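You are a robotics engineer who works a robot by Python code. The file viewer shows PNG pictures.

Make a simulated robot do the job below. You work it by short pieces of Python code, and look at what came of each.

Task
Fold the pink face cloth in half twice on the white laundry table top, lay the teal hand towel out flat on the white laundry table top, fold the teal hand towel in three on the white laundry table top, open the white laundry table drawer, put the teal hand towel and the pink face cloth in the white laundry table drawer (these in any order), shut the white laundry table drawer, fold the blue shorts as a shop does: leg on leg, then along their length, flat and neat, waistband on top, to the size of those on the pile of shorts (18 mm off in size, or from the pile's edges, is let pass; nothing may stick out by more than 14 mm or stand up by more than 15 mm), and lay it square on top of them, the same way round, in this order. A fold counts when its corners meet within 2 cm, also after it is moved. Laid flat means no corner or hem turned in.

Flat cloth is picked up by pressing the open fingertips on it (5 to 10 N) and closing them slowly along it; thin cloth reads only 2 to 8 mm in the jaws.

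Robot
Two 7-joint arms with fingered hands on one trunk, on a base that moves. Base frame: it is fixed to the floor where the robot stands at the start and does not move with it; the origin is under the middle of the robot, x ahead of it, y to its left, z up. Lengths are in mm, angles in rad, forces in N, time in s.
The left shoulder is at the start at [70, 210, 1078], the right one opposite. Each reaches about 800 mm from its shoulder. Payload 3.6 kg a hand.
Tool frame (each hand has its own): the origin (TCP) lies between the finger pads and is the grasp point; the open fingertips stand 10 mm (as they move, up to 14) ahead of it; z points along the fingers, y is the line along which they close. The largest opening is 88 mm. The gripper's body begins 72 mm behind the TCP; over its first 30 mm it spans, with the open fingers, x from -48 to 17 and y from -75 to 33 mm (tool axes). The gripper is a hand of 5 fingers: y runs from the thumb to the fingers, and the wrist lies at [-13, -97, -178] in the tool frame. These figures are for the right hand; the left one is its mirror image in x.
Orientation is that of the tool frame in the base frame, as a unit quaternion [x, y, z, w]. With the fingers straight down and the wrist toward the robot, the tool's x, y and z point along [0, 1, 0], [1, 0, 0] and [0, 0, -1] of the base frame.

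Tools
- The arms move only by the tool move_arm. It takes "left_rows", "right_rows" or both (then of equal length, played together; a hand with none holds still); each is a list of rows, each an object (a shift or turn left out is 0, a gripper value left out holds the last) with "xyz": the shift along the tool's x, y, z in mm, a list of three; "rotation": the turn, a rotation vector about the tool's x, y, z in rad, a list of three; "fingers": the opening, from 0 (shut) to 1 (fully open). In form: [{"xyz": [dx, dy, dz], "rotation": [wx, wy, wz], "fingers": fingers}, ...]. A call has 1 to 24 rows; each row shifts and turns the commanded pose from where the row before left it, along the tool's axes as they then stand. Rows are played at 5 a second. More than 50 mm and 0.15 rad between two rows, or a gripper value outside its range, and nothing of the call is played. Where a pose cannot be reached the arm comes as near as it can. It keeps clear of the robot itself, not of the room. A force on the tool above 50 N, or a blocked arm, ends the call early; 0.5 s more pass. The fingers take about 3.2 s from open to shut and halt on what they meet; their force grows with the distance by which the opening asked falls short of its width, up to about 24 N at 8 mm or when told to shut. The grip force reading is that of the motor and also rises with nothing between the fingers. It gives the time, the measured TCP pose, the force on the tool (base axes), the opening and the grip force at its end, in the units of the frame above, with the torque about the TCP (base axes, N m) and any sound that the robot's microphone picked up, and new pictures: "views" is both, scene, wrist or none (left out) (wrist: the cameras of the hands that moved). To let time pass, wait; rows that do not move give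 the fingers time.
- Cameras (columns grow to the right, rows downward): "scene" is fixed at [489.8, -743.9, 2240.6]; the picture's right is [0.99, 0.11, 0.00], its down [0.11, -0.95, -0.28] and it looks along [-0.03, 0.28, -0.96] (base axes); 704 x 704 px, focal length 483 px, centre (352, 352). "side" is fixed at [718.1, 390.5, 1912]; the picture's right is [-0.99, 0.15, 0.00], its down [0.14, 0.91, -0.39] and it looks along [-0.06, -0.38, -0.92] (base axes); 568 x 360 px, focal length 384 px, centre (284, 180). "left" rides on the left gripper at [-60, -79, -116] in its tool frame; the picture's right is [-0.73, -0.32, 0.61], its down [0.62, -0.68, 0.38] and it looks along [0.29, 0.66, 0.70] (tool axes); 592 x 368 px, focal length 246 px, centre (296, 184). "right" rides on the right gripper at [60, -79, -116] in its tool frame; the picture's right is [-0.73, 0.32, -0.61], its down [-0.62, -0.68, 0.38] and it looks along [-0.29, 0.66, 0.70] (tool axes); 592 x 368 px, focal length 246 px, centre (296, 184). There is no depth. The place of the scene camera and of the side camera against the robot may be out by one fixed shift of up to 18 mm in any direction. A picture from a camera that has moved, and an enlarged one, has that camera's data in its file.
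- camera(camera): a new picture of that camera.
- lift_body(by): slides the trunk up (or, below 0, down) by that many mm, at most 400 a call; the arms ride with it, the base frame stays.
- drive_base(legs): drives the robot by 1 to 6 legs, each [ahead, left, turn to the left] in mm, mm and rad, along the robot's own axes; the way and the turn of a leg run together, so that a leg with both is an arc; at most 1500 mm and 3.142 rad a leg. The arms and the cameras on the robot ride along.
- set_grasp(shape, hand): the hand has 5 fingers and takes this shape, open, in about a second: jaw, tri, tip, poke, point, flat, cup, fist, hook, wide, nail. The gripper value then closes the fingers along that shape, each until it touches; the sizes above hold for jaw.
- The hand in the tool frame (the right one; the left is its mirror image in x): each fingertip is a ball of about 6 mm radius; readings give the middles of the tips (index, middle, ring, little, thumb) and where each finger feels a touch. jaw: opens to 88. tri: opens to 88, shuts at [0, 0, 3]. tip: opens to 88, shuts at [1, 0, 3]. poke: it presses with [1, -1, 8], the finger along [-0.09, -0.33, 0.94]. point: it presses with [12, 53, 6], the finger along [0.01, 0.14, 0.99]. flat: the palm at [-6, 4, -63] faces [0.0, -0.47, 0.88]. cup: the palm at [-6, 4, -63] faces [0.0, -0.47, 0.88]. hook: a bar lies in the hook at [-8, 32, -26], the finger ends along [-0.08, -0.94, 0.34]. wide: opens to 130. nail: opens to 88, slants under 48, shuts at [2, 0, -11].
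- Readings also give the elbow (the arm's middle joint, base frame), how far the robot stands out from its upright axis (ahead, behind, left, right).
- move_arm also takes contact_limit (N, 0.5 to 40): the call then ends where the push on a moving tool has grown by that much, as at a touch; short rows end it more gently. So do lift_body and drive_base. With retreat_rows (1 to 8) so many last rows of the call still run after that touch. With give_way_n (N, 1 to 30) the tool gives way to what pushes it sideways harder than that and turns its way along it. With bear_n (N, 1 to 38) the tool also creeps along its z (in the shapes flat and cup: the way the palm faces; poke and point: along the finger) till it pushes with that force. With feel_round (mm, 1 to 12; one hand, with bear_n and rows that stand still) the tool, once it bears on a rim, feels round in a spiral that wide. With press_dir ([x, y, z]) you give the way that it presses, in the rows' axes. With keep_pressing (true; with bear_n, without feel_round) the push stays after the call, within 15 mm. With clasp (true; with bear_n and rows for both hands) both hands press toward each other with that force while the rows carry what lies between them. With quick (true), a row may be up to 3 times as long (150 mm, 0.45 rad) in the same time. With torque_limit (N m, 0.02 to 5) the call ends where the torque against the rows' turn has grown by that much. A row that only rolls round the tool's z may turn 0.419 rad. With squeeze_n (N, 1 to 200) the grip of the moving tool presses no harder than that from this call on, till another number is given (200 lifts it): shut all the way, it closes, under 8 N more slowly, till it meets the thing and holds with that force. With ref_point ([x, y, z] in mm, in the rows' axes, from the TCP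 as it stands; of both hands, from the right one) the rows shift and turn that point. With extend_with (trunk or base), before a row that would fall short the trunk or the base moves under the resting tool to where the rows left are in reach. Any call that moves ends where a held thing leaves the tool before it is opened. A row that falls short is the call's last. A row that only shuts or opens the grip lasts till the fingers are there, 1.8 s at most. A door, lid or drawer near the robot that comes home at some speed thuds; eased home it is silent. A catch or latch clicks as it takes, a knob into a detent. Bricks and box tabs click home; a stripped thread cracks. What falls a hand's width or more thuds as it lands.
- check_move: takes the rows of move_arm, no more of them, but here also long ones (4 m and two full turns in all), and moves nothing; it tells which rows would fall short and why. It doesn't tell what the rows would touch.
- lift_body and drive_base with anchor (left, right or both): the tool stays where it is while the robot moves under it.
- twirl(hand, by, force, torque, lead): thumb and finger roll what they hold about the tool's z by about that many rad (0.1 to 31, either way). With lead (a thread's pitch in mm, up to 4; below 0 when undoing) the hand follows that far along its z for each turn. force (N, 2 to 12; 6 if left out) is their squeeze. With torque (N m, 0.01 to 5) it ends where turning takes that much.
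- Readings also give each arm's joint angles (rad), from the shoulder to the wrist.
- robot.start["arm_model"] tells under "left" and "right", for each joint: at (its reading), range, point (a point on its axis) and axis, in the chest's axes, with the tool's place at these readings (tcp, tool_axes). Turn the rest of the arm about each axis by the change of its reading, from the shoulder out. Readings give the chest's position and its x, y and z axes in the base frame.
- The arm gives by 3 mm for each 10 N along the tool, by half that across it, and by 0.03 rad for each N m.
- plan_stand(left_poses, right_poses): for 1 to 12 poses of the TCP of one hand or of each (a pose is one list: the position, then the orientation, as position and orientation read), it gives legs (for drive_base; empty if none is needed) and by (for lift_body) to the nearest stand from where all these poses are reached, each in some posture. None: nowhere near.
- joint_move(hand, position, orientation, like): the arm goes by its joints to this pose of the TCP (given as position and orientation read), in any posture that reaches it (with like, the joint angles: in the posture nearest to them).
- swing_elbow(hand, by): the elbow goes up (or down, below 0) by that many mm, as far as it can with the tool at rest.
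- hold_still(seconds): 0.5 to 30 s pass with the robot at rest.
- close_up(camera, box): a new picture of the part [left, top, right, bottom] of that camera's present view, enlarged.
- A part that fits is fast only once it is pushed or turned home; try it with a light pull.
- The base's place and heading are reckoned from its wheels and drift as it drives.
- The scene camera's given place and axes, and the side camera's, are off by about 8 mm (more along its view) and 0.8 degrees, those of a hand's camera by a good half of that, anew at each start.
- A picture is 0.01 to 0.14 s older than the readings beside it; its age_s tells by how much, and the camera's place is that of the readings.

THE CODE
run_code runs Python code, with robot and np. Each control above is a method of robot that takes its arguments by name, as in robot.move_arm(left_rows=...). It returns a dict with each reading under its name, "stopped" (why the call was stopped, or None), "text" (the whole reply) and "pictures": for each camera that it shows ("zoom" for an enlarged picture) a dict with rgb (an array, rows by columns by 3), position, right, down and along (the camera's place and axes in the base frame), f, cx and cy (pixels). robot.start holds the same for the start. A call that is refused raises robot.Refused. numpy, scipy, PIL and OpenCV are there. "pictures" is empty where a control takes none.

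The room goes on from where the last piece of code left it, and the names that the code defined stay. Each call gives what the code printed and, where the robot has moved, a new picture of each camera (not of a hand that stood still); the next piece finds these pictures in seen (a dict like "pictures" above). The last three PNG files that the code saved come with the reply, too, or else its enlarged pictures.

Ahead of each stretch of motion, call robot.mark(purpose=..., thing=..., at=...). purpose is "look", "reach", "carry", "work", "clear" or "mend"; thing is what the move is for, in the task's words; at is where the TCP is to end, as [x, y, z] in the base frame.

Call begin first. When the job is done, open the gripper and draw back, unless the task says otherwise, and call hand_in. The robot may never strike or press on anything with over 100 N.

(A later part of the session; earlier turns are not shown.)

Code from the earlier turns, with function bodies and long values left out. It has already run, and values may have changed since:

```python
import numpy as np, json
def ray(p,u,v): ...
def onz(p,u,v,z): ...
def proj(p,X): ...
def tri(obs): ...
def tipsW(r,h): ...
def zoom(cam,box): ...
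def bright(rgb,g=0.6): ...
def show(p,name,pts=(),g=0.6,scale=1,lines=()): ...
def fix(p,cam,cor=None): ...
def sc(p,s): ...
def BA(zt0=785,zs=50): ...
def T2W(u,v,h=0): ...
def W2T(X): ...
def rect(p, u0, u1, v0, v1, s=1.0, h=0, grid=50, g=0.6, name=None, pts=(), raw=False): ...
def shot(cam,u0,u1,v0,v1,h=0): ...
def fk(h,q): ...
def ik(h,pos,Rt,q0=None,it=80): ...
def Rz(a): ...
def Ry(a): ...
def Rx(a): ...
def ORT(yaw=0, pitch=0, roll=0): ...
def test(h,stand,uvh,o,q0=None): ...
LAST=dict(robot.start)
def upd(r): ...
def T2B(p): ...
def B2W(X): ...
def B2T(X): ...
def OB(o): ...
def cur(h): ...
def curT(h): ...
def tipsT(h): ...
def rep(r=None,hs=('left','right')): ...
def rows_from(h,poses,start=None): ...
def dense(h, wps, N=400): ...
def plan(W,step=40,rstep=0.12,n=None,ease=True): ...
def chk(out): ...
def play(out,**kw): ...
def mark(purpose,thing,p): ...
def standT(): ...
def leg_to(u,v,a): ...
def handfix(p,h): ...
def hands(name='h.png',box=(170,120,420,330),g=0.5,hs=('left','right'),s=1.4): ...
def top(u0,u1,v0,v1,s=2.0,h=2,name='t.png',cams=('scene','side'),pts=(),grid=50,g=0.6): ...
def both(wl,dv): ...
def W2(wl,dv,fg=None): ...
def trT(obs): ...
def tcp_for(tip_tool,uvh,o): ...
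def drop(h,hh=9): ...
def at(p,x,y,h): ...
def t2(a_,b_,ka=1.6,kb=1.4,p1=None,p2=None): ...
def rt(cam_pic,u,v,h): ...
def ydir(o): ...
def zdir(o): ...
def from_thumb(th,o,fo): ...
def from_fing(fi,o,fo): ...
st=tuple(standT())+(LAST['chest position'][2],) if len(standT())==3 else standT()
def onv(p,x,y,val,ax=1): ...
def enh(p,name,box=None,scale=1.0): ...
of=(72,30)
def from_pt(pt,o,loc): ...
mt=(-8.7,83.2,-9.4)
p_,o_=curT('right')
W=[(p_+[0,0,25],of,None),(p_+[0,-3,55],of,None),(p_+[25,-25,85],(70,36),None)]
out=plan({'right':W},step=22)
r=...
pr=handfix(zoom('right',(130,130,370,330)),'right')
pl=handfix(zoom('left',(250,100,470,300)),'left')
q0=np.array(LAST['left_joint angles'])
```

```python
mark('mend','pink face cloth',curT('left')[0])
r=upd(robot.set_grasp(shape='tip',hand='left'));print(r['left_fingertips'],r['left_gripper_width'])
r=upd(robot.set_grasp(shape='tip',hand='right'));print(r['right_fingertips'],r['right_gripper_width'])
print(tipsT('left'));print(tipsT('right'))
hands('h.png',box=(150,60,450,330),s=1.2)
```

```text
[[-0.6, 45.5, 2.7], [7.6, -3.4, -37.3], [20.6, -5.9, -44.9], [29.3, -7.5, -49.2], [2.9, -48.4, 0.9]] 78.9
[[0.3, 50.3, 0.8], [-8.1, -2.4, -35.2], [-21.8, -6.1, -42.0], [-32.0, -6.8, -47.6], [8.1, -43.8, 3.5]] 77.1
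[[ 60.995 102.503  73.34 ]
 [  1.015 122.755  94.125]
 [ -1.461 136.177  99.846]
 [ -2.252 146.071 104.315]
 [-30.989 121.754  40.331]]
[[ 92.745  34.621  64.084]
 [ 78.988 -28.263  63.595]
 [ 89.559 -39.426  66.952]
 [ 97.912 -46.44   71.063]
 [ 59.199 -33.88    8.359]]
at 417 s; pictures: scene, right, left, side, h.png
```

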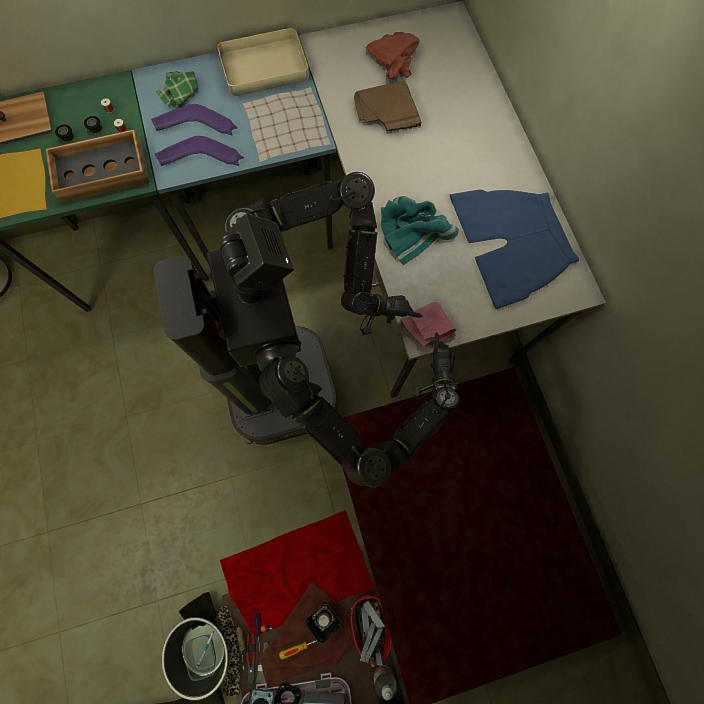

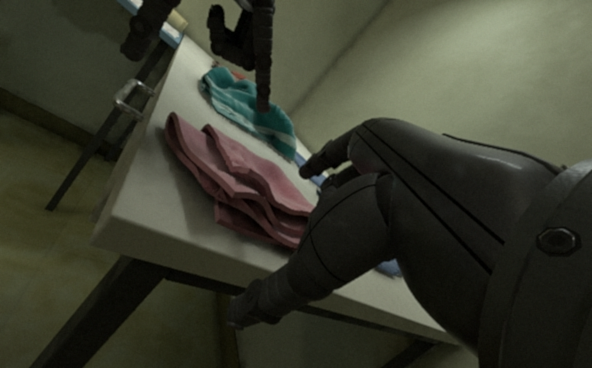

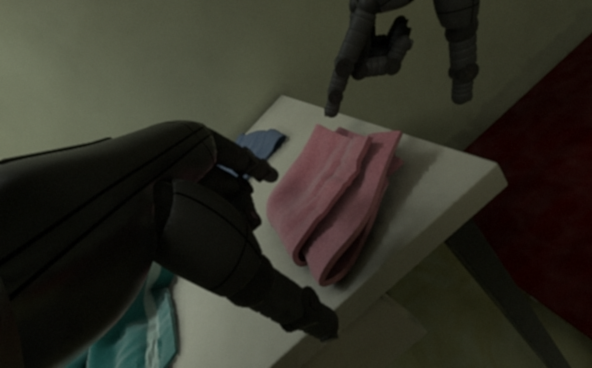

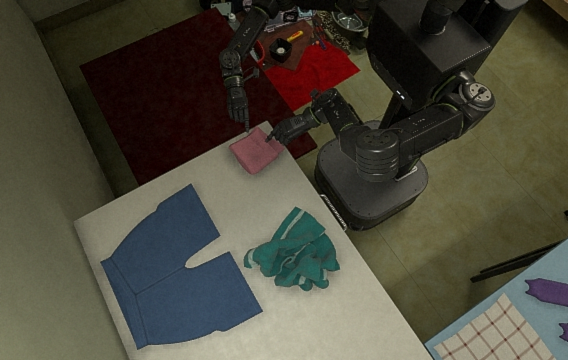

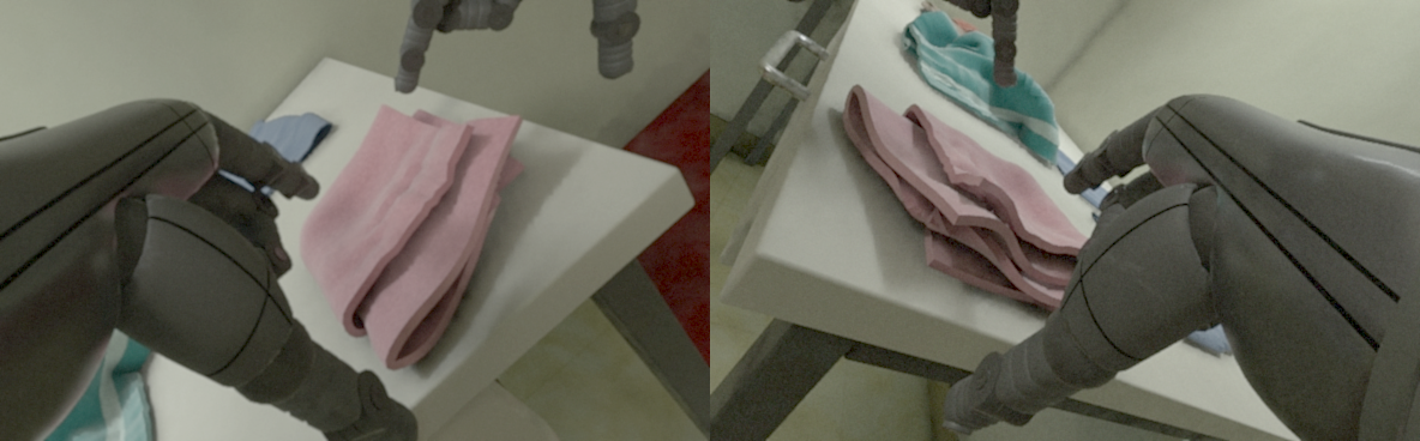

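```python
oL=(-28,45)
WL=[((5,85,62),(-20,32),0.35),(from_thumb((8,50,24),oL,0.35),oL,0.35),(from_thumb((30,38,17),oL,0.35),oL,0.35),(from_thumb((48,30,18),oL,0.35),oL,0.35)]
WR=[((90,-25,50),(70,35),0.35),((100,-45,60),(68,36),0.35),((104,-52,62),(66,38),0.35),((106,-55,63),(65,38),0.35)]
out=plan({'left':WL,'right':WR},step=14,rstep=.07)
r=chk(out)
if 'every row is in reach' in r['text']:
    mark('mend','pink face cloth',WL[-1][0])
    r=play(out);rep(r)
print(tipsT('left'),LAST['left_fingertips'])
hands('h.png',box=(150,60,450,330),s=1.2)
```

```text
14 rows: left hand would fall short: row 7, 8, 9 (row 7: the arm would meet the robot's body; short by 7.0 mm and 0.052 rad; another posture of the arm reaches the last pose; with extend_with the robot looks for a place from which the rows are in reach)
left fingertips at the last pose, as now bent (base frame): [[751.0, -270.0, 849.0], [686.0, -256.0, 841.0], [680.0, -243.0, 844.0], [676.0, -233.0, 847.0], [681.0, -264.0, 779.0]]
right fingertips at the last pose, as now bent (base frame): [[789.0, -281.0, 873.0], [794.0, -349.0, 873.0], [807.0, -355.0, 875.0], [817.0, -360.0, 879.0], [785.0, -360.0, 
[[ 60.995 102.503  73.34 ]
 [  1.015 122.755  94.125]
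 [ -1.461 136.177  99.846]
 [ -2.252 146.071 104.315]
 [-30.989 121.754  40.331]] [[0.3, 48.8, 1.8], [7.7, -3.2, -39.2], [20.3, -6.1, -46.4], [29.8, -7.2, -51.6], [0.4, -50.8, 0.8]]
at 419 s; pictures: scene, side, h.png
```

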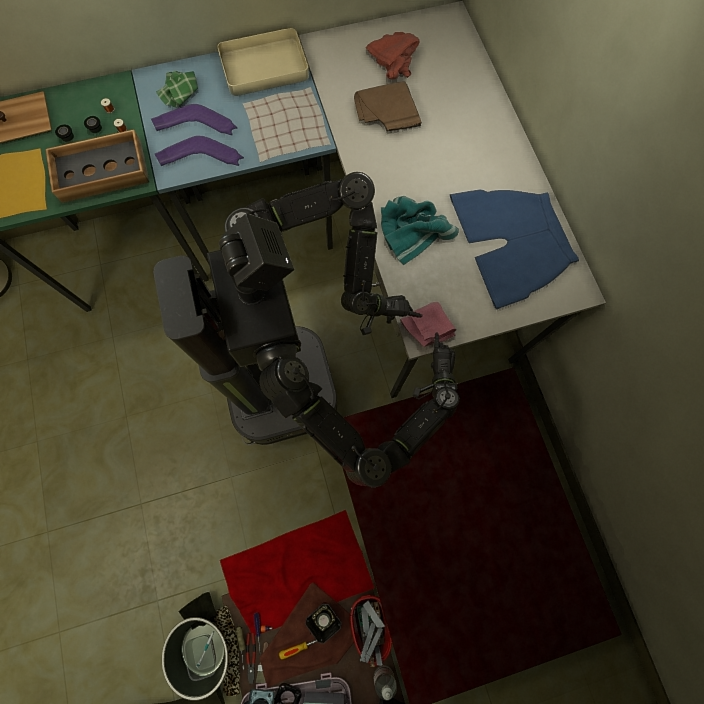

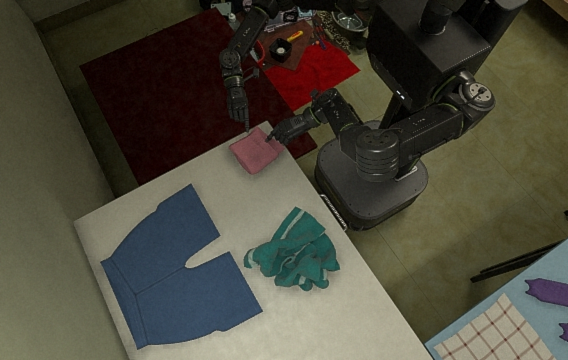

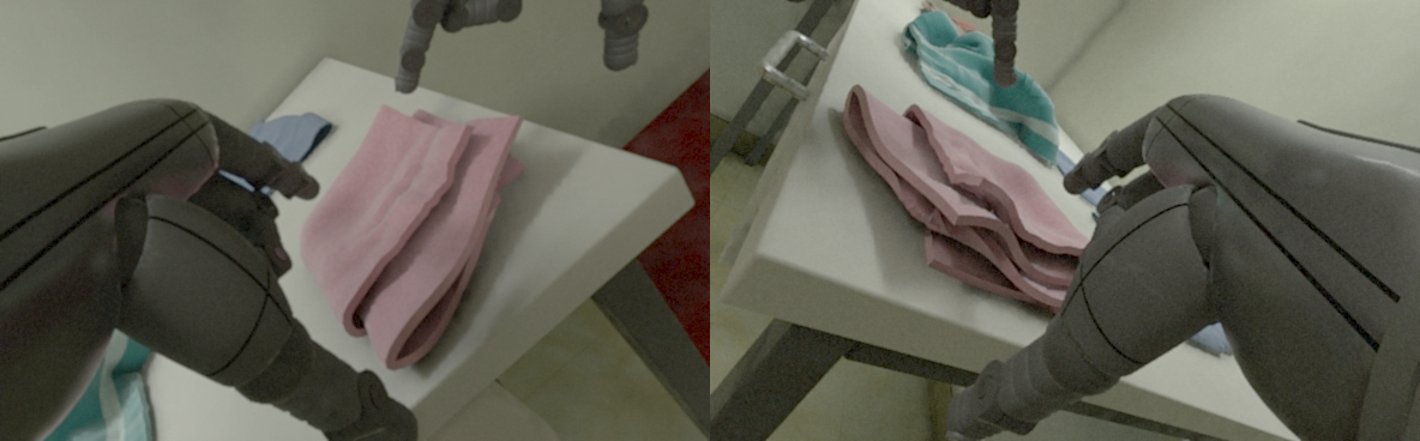

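```python
def OK(out): return 'every row is in reach' in chk(out)['text']
for oL in [(-38,40),(-45,40),(-45,35)]:
    WL=[((10,85,62),(-26,28),0.35),(from_thumb((12,50,24),oL,0.35),oL,0.35),(from_thumb((31,38,17),oL,0.35),oL,0.35),(from_thumb((48,30,18),oL,0.35),oL,0.35)]
    out=plan({'left':WL,'right':WR},step=14,rstep=.07)
    if OK(out):
        mark('mend','pink face cloth',WL[-1][0])
        r=play(out);rep(r);break
print(oL,tipsT('left'),LAST['left_fingertips'])
hands('h.png',box=(150,60,450,330),s=1.2)
```

```text
15 rows: every row is in reach
left fingertips at the last pose, as now bent (base frame): [[754.0, -280.0, 844.0], [692.0, -255.0, 842.0], [689.0, -240.0, 846.0], [687.0, -231.0, 849.0], [680.0, -260.0, 781.0]]
right fingertips at the last pose, as now bent (base frame): [[789.0, -281.0, 873.0], [795.0, -349.0, 873.0], [807.0, -355.0, 875.0], [817.0, -360.0, 879.0], [785.0, -360.0, 811.0]]
left T [59.5 21.2 34.4] o [-38.2  39.9   0.2] F [-0.1, 0.6, 1.3] w 32.4 g 0.1 q [ 1.42  0.17 -2.02  1.79 -0.26 -1.03  1.93]
right T [106.  -54.6  62.1] o [64.9 37.9 -0.2] F [0.5, 0.6, -0.6] w 30.3 g 0.1 q [ 0.92  1.1  -1.15  1.48 -0.46  0.78  1.57]
t 424.4 chest z 1075.7
(-38, 40) [[73.645  9.851 45.342]
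 [41.658 44.306 62.095]
 [44.532 59.555 67.39 ]
 [47.522 69.394 69.667]
 [46.789 30.432 18.772]] [[-0.2, 20.9, 3.2], [7.3, -4.0, -39.4], [21.1, -6.1, -48.0], [30.7, -7.5, -52.1], [-0.6, -22.1, 1.9]]
at 424 s; pictures: scene, right, left, side, h.png
```

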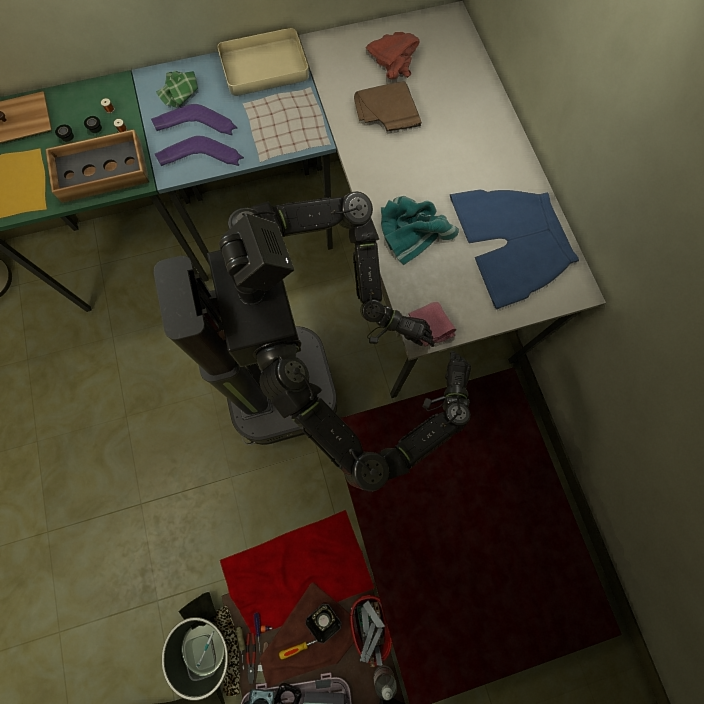

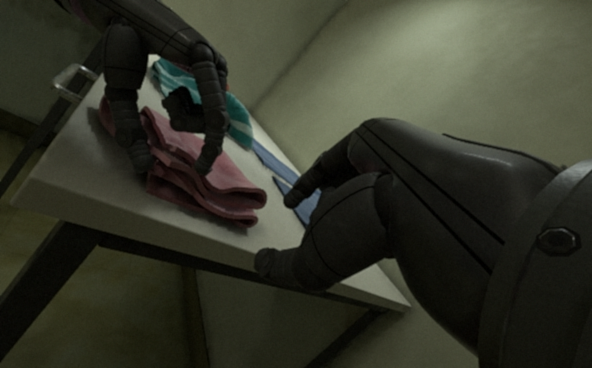

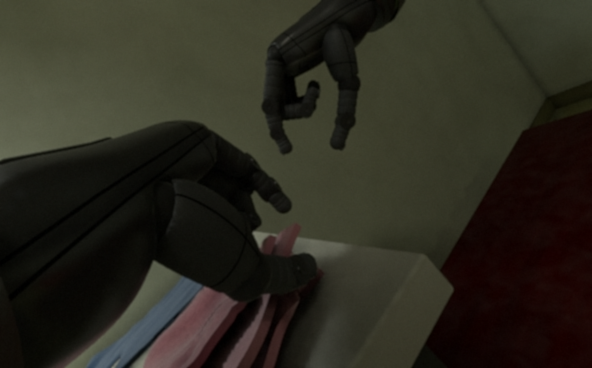

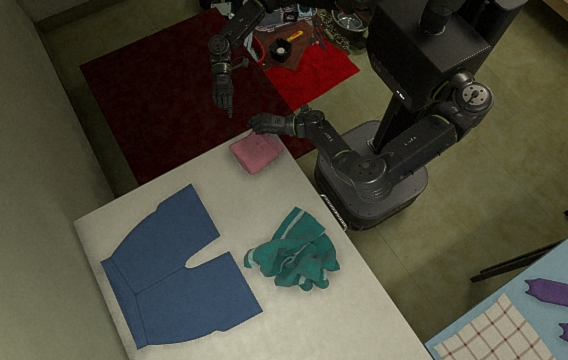

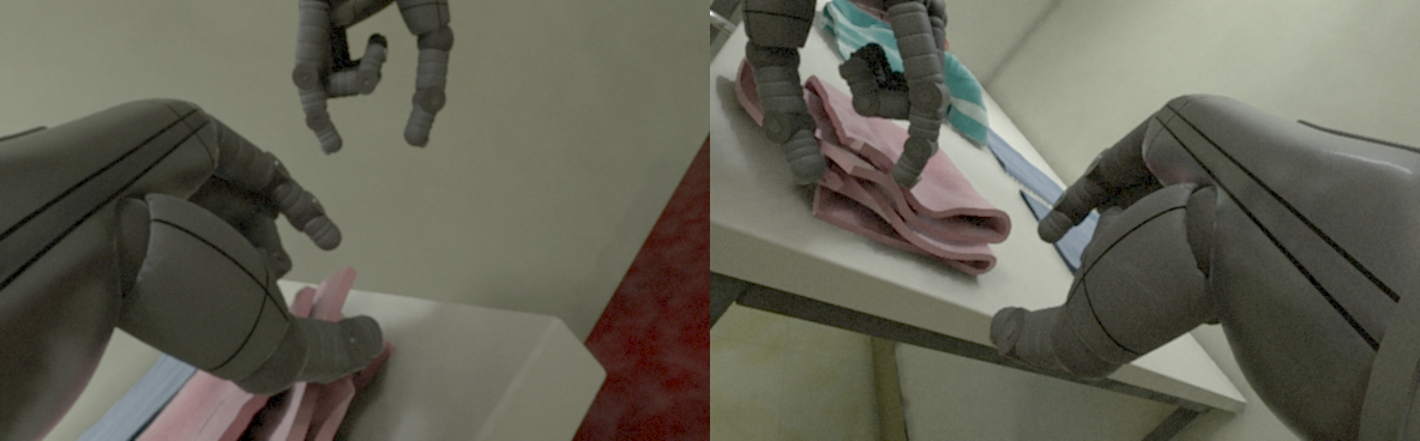

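```python
pr=handfix(zoom('right',(100,110,260,230)),'right');show(pr,'a.png',g=0.5,scale=1.6,pts=[T2W(*p) for p in tipsT('left')[[0,4]]])
pl=handfix(zoom('left',(220,190,360,340)),'left');show(pl,'c.png',g=0.5,scale=1.6,pts=[T2W(*p) for p in tipsT('left')[[0,4]]])
top(-20,220,-30,210,s=3,h=10,name='t.png')
```

```text
at 424 s; pictures: a.png, c.png, t.png
```

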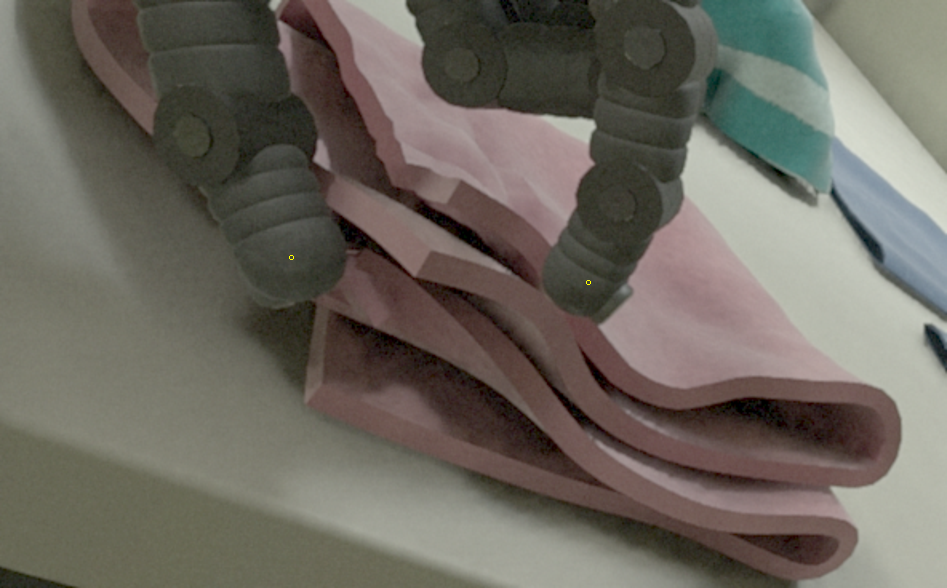

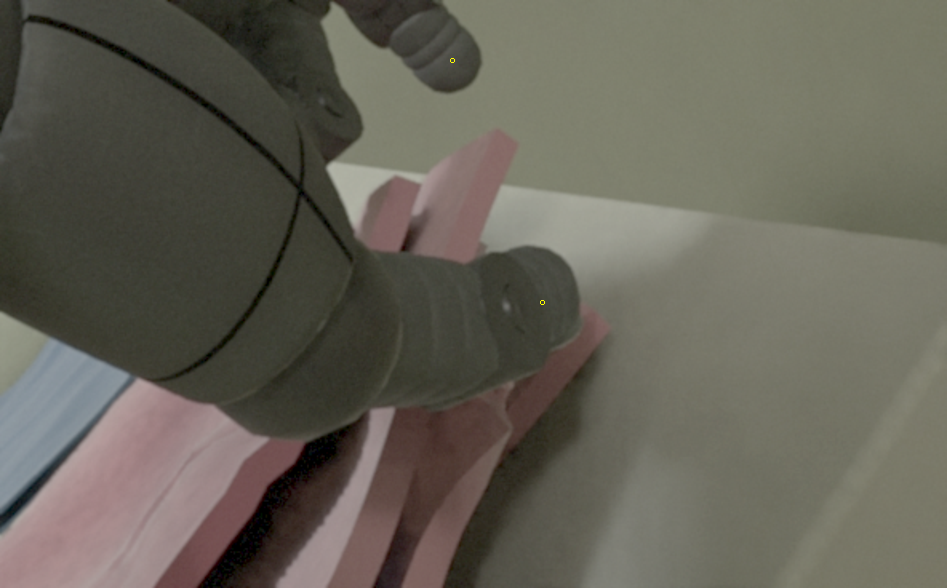

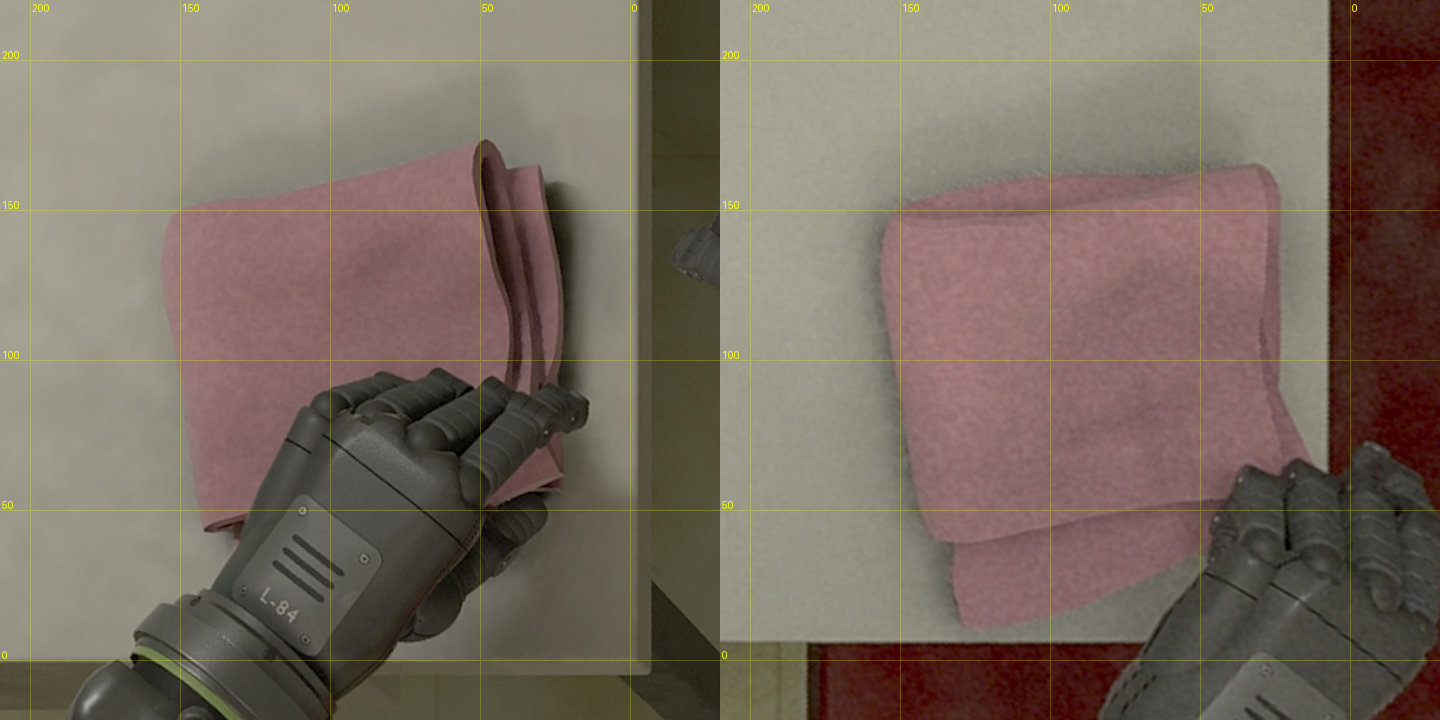

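```python
for oL in [(-30,45),(-34,43),(-38,40)]:
    out=plan({'left':[(from_thumb((54,32,24),oL,0.35),oL,0.35)]},n=4)
    if OK(out): break
mark('mend','pink face cloth',from_thumb((54,32,24),oL,0.04))
r=play(out)
def closeT(h,f0,w=0.04,sq=4,step=0.06,side='thumb',extra=2,**kw):
    fs=list(np.arange(f0-step,0,-step))+[0.0]*(1+extra);rows=[];fp=f0
    for ff in fs:
        d=44*(max(fp,w)-max(ff,w));fp=ff
        rows.append({'xyz':[0,{'thumb':-d,'finger':d,'mid':0}[side],0],'fingers':float(max(ff,0))})
    return upd(robot.move_arm(**{h+'_rows':rows},squeeze_n=sq,**kw))
r=closeT('left',0.35);rep(r);print(tipsT('left'))
pr=handfix(zoom('right',(100,110,260,230)),'right');show(pr,'a.png',g=0.5,scale=1.6)
pl=handfix(zoom('left',(220,170,360,320)),'left');show(pl,'c.png',g=0.5,scale=1.6)
```

```text
4 rows: every row is in reach
left fingertips at the last pose, as now bent (base frame): [[737.0, -267.0, 834.0], [690.0, -253.0, 846.0], [686.0, -238.0, 850.0], [683.0, -227.0, 853.0], [707.0, -262.0, 804.0]]
left T [58.4 29.7 32. ] o [-29.9  45.1  -0.5] F [0.5, 0.3, 1.0] w 8.7 g 4.1 q [ 1.19  0.2  -1.86  1.79 -0.42 -1.18  1.79]
right T [105.8 -54.4  62. ] o [64.9 37.9 -0.2] F [0.6, 0.6, -0.1] w 30.3 g 0.1 q [ 0.92  1.1  -1.15  1.48 -0.45  0.78  1.56]
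t 428.1 chest z 1076.3
[[62.816 25.406 36.547]
 [32.    53.115 62.364]
 [34.262 68.823 64.811]
 [36.119 78.634 67.081]
 [55.113 31.666 25.84 ]]
at 428 s; pictures: scene, left, side, a.png, c.png
```

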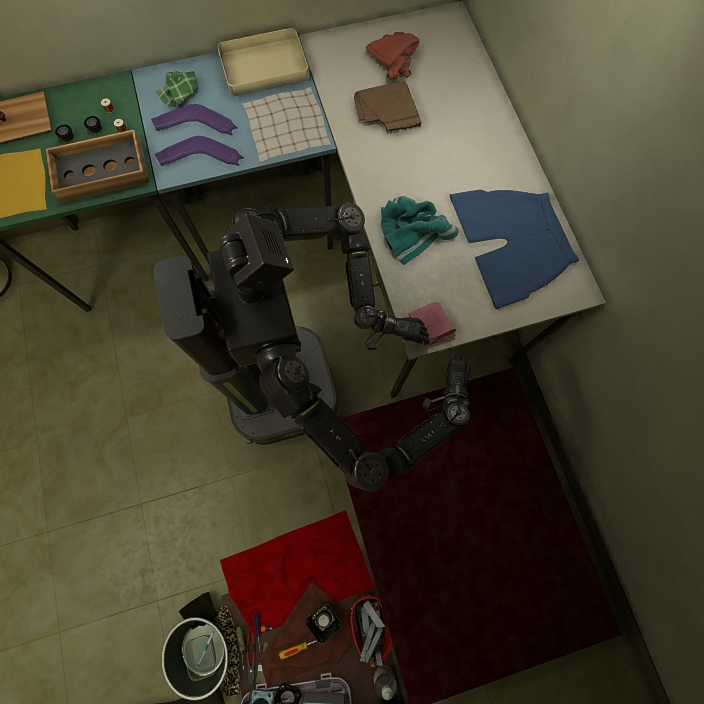

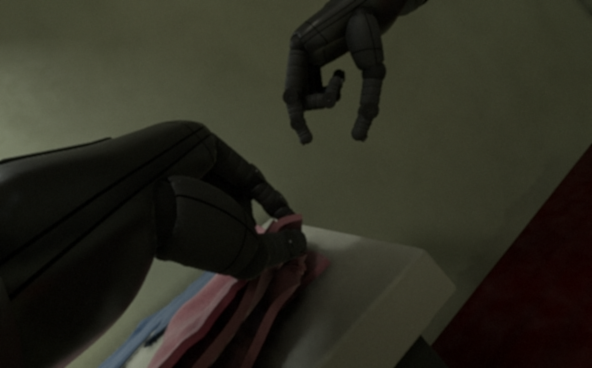

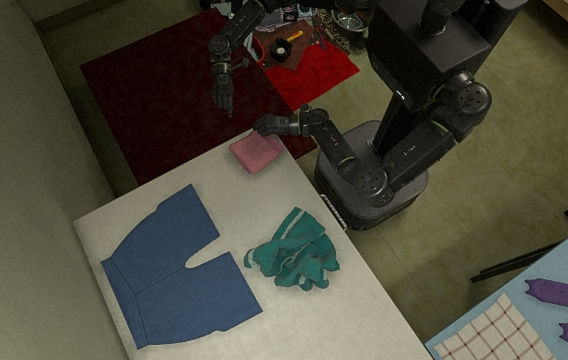

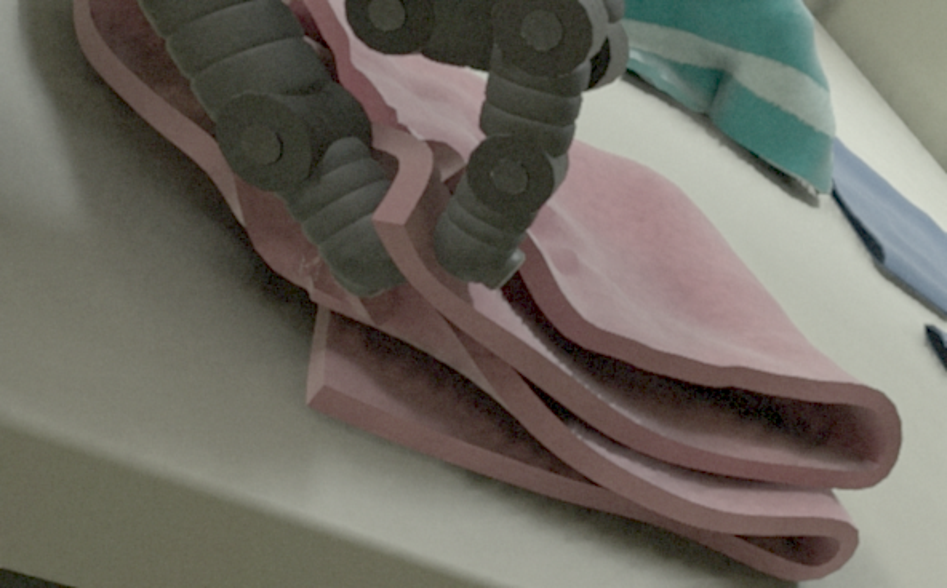

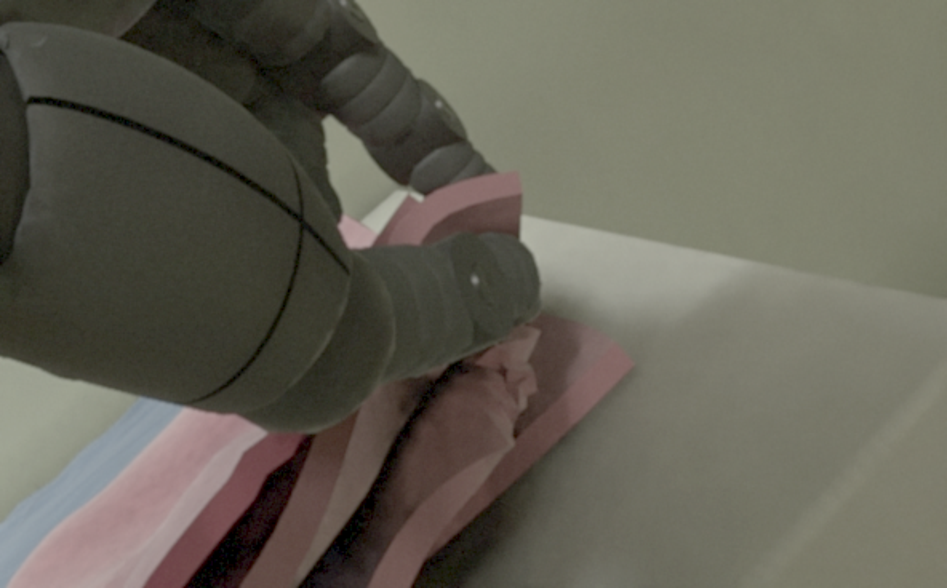

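```python
WL=[((56,48,72),(-32,36),None),((52,85,103),(-34,26),None),((45,135,116),(-35,18),None),((38,190,98),(-35,14),None),((32,228,58),(-35,12),None),((30,242,26),(-35,12),None)]
out=plan({'left':WL},step=28)
if OK(out):
    mark('mend','pink face cloth',WL[-1][0])
    r=play(out);rep(r)
top(-40,240,-30,310,s=2.2,h=5,name='t.png')
pr=handfix(zoom('right',(60,60,300,260)),'right');show(pr,'a.png',g=0.5,scale=1.6)
```

```text
14 rows: every row is in reach
left fingertips at the last pose, as now bent (base frame): [[609.0, -81.0, 805.0], [592.0, -69.0, 850.0], [591.0, -54.0, 856.0], [592.0, -44.0, 859.0], [596.0, -77.0, 802.0]]
left T [ 29.6 241.5  25.8] o [-35.   12.2   0. ] F [-0.2, 0.4, 0.9] w 8.7 g 4.3 q [ 1.48  0.84 -1.9   2.2   0.44 -0.82  1.26]
right T [105.8 -54.4  62.3] o [64.9 37.8 -0.2] F [0.7, 0.4, -0.3] w 30.3 g 0.0 q [ 0.92  1.1  -1.15  1.48 -0.45  0.78  1.56]
t 432.3 chest z 1077.1
at 432 s; pictures: scene, left, side, t.png, a.png
```

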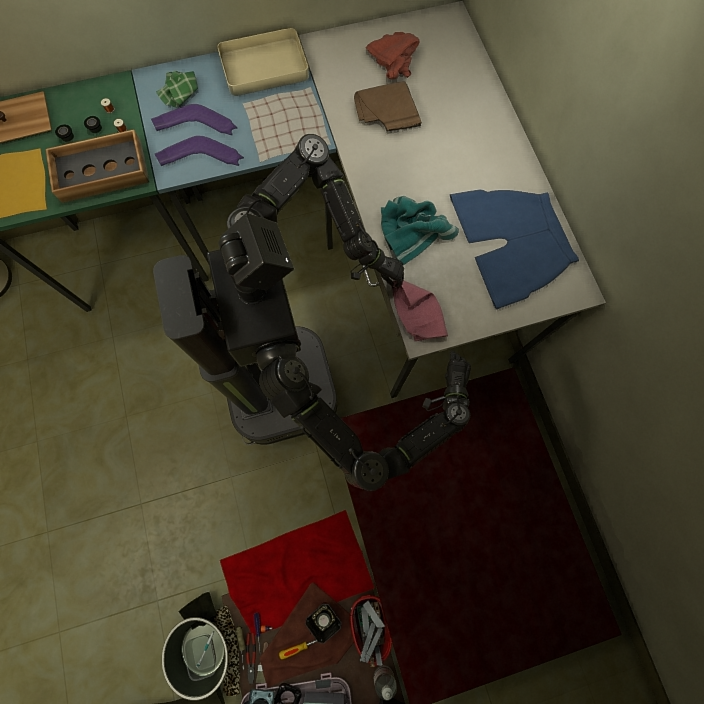

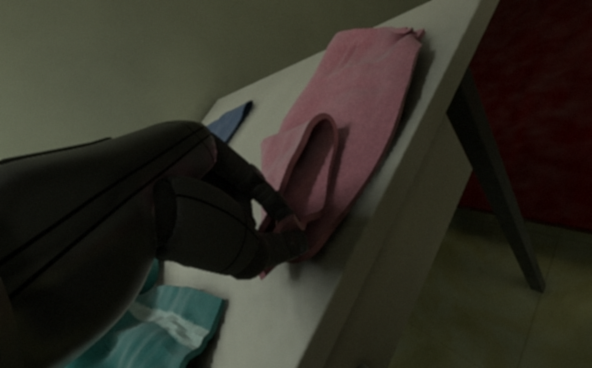

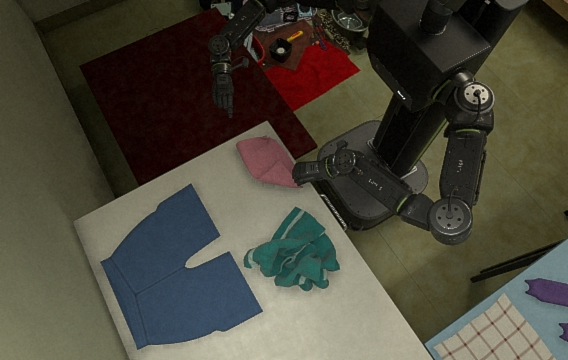

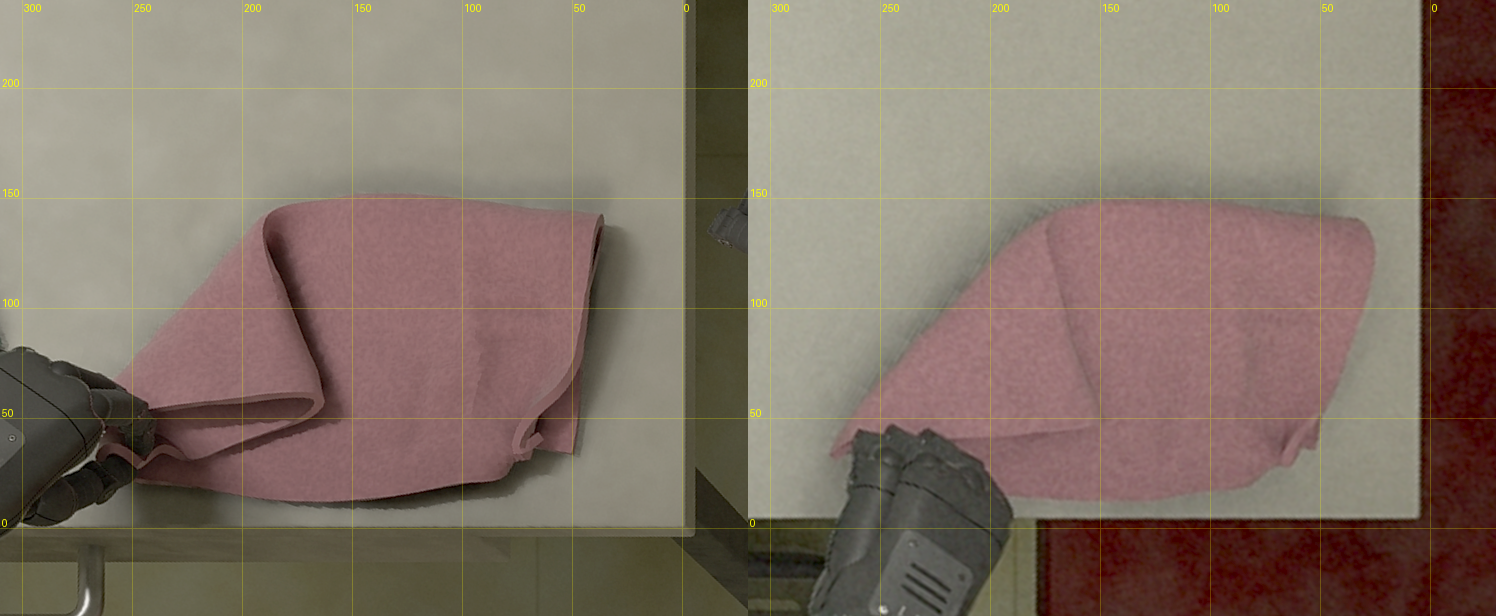

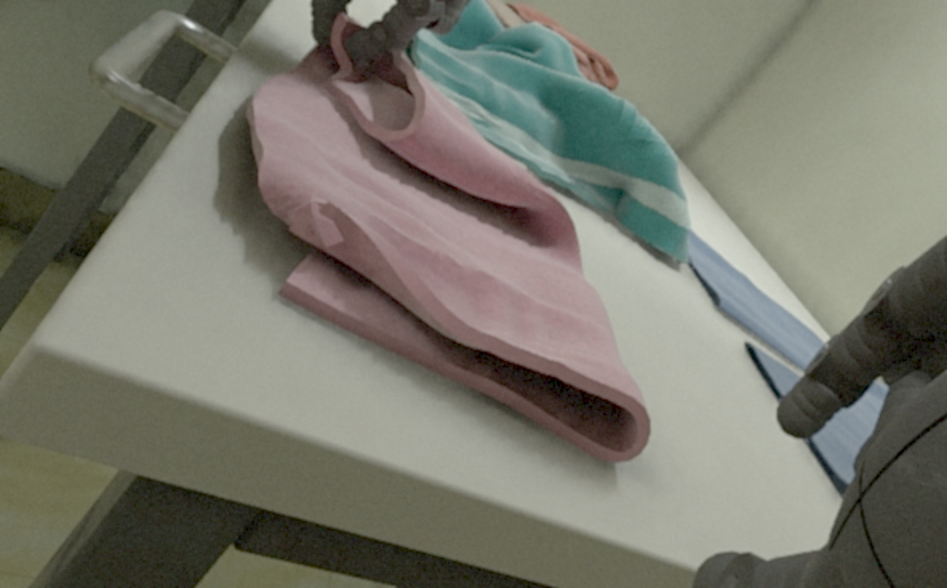

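```python
ps=shot('scene',10,80,35,105,12);show(ps,'b.png',scale=1.3)
pr=handfix(zoom('right',(100,115,170,170)),'right');show(pr,'a.png',g=0.55,scale=1.7)
pl=handfix(zoom('left',(370,10,440,70)),'left');show(pl,'c.png',g=0.55,scale=1.7)
pd=shot('side',10,80,35,105,12)
```

```text
at 432 s; pictures: b.png, a.png, c.png
```

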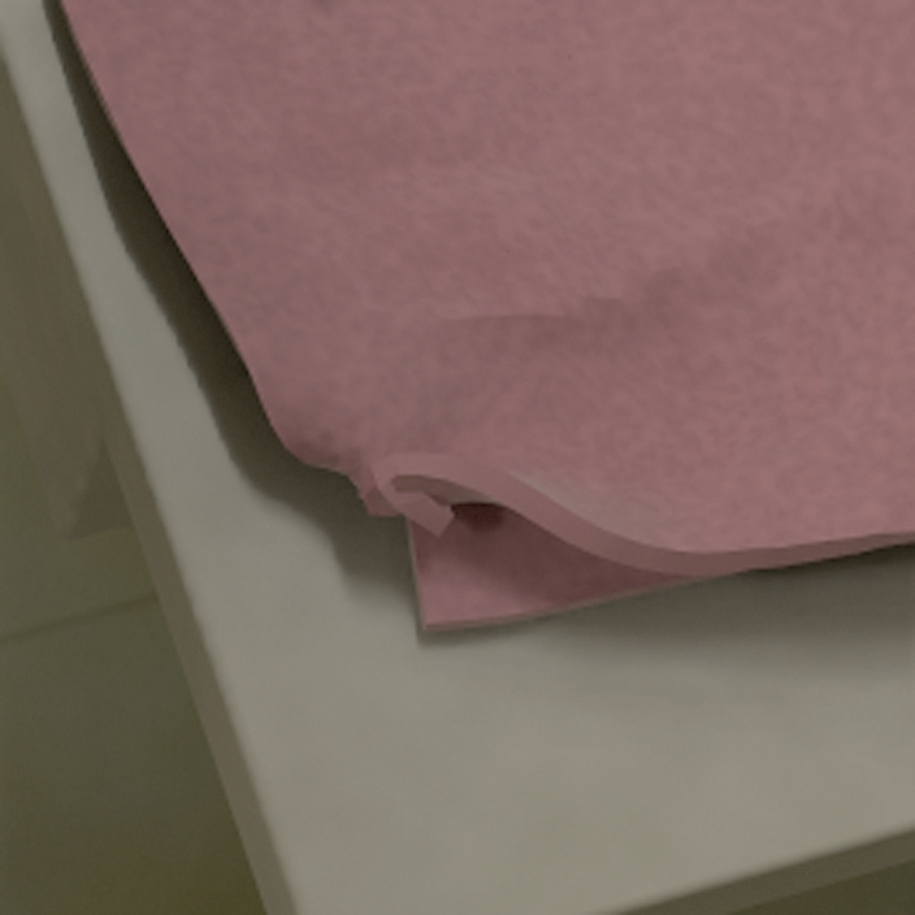

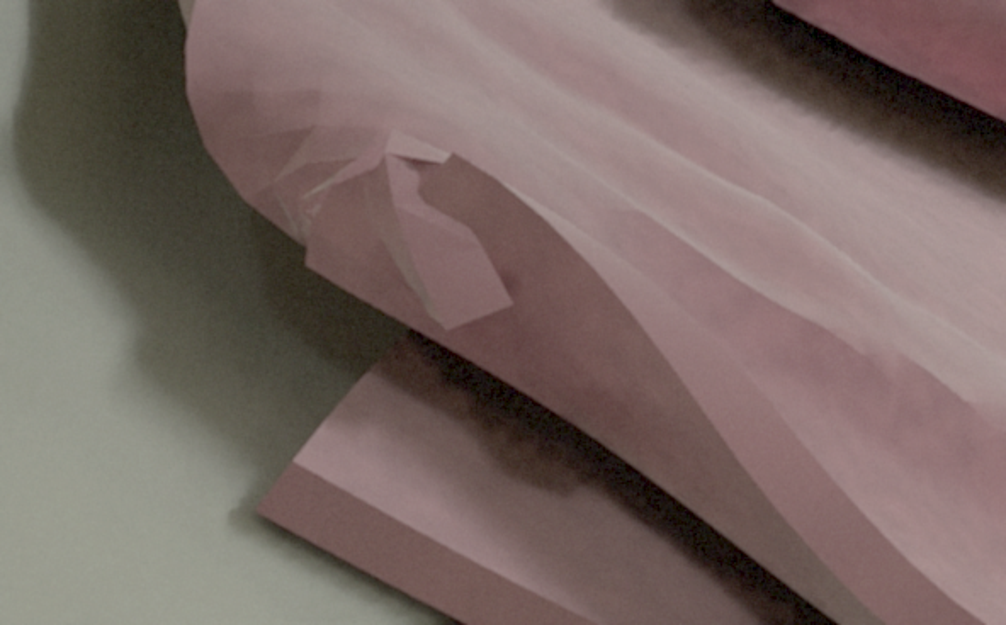

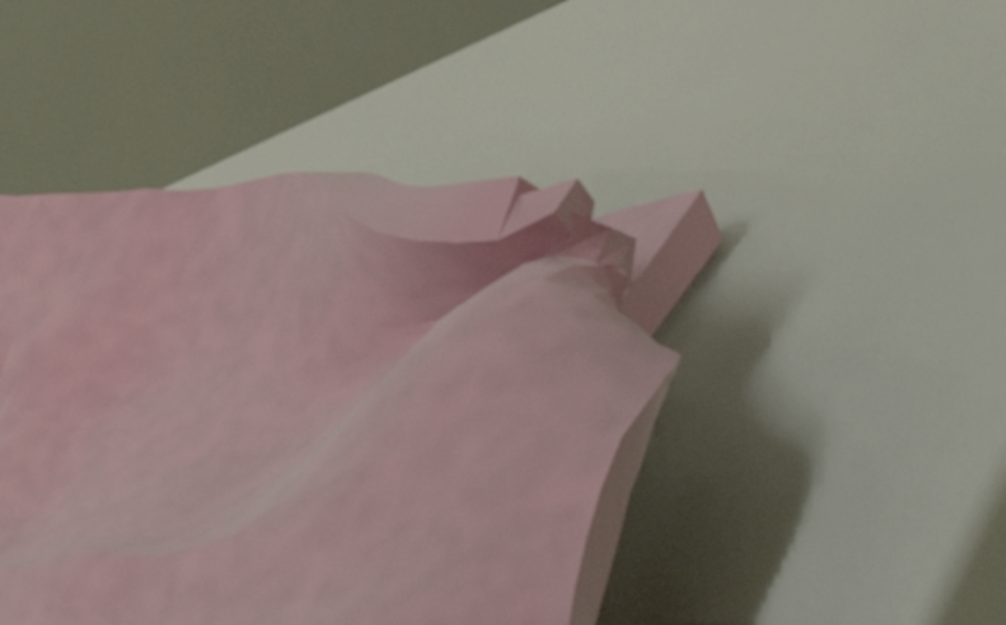

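```python
print('tipA',trT([(ps,443/1.3,533/1.3),(pr,447/1.7,328/1.7)]))
print('tipB',trT([(ps,453/1.3,512/1.3),(pr,513/1.7,302/1.7)]))
print('hairpin',trT([(ps,372/1.3,468/1.3),(pr,388/1.7,135/1.7),(pl,578/1.7,180/1.7)]))
print('edge top',trT([(ps,410/1.3,478/1.3),(pr,452/1.7,153/1.7),(pl,520/1.7,177/1.7)]))
print('knot',trT([(ps,367/1.3,514/1.3),(pr,306/1.7,266/1.7)]),trT([(pl,634/1.7,240/1.7),(pr,306/1.7,266/1.7)]))
print('front corner',trT([(ps,290/1.3,452/1.3),(pl,680/1.7,355/1.7)]))
print('BR',trT([(ps,425/1.3,628/1.3),(pr,278/1.7,488/1.7),(pl,711/1.7,212/1.7)]))
for x,y,h in [(520,495,22),(600,545,18),(690,563,13)]: print(at(ps,x/1.3,y/1.3,h))
```

```text
tipA (array([38.9, 60.9, 13.7]), [0.0, 0.0])
tipB (array([41. , 62.8, 16.8]), [0.3, 0.3])
hairpin (array([31. , 72.1, 19.8]), [0.6, 0.3, 0.6])
edge top (array([35.2, 69.7, 21.1]), [1.0, 1.0, 1.2])
knot (array([30.5, 68.1,  9.7]), [0.8, 0.8]) (array([32., 67., 11.]), [1.0, 1.0])
front corner (array([22.7, 81.2, 10.5]), [1.4, 1.4])
BR (array([35.3, 51.1,  2.5]), [1.4, 0.2, 1.5])
[50.  61.1 22. ]
[60.1 51.3 18. ]
[73.6 46.  13. ]
at 432 s; pictures: none, as the robot has not moved
```

```python
mark('clear','pink face cloth',(25,250,75))
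r=upd(robot.move_arm(left_rows=[{'fingers':0.15},{'fingers':0.25},{'fingers':0.25}]))
oP=(-45,15);oR=(42,22)
WL=[((22,248,60),(-35,12),0.25),((50,200,90),(-38,13),0.0),((100,90,70),oP,0.0),((110,68,36),oP,0.0),((110,68,20),oP,0.0)]
WR=[((100,-54,64),(64,37),0.3),((80,-48,68),(58,33),0.3),((45,-25,68),(50,28),0.27),((24,10,60),(44,24),0.27),((20,22,55),oR,0.27)]
out=plan({'left':WL,'right':WR},step=30)
if OK(out):
    mark('mend','pink face cloth',WL[-1][0])
    r=play(out)
    r=upd(robot.move_arm(left_rows=[{}]*6,bear_n=9,press_dir=[0,-np.sin(np.radians(15)),np.cos(np.radians(15))]));rep(r)
print(tipsT('left'),tipsT('right'))
top(-40,240,-30,310,s=2.2,h=5,name='t.png')
pr=handfix(zoom('right',(200,130,380,280)),'right');show(pr,'a.png',g=0.5,scale=1.6)
pl=handfix(zoom('left',(280,180,520,360)),'left');show(pl,'c.png',g=0.5,scale=1.6)
```

```text
12 rows: every row is in reach
left fingertips at the last pose, as now bent (base frame): [[759.0, -212.0, 800.0], [734.0, -195.0, 837.0], [735.0, -180.0, 843.0], [737.0, -171.0, 848.0], [730.0, -200.0, 792.0]]
right fingertips at the last pose, as now bent (base frame): [[689.0, -264.0, 840.0], [679.0, -304.0, 871.0], [688.0, -314.0, 877.0], [696.0, -321.0, 881.0], [671.0, -302.0, 826.0]]
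left T [109.4  68.1  15.4] o [-44.8  14.8   0.2] F [-1.7, 1.9, 9.1] w 0.0 g 3.3 q [ 1.44  0.26 -1.83  1.57  0.62 -0.63  1.1 ]
right T [20.1 22.1 55.8] o [42.1 22.1  0.3] F [0.1, 0.0, -1.1] w 22.5 g 0.0 q [ 1.66  1.22 -2.09  2.23  0.39 -0.32  1.06]
t 440.1 chest z 1077.3
[[111.837  62.766  12.096]
 [104.704  83.485  58.747]
 [111.627  95.049  64.753]
 [116.851 104.927  68.473]
 [109.677  70.265  12.064]] [[ 33.971  35.182  59.126]
 [ 12.67    4.4    92.182]
 [ 18.217  -9.093  95.812]
 [ 21.388 -18.406 100.866]
 [  7.798  11.391  45.493]]
at 440 s; pictures: scene, right, left, side, t.png, a.png, c.png
```

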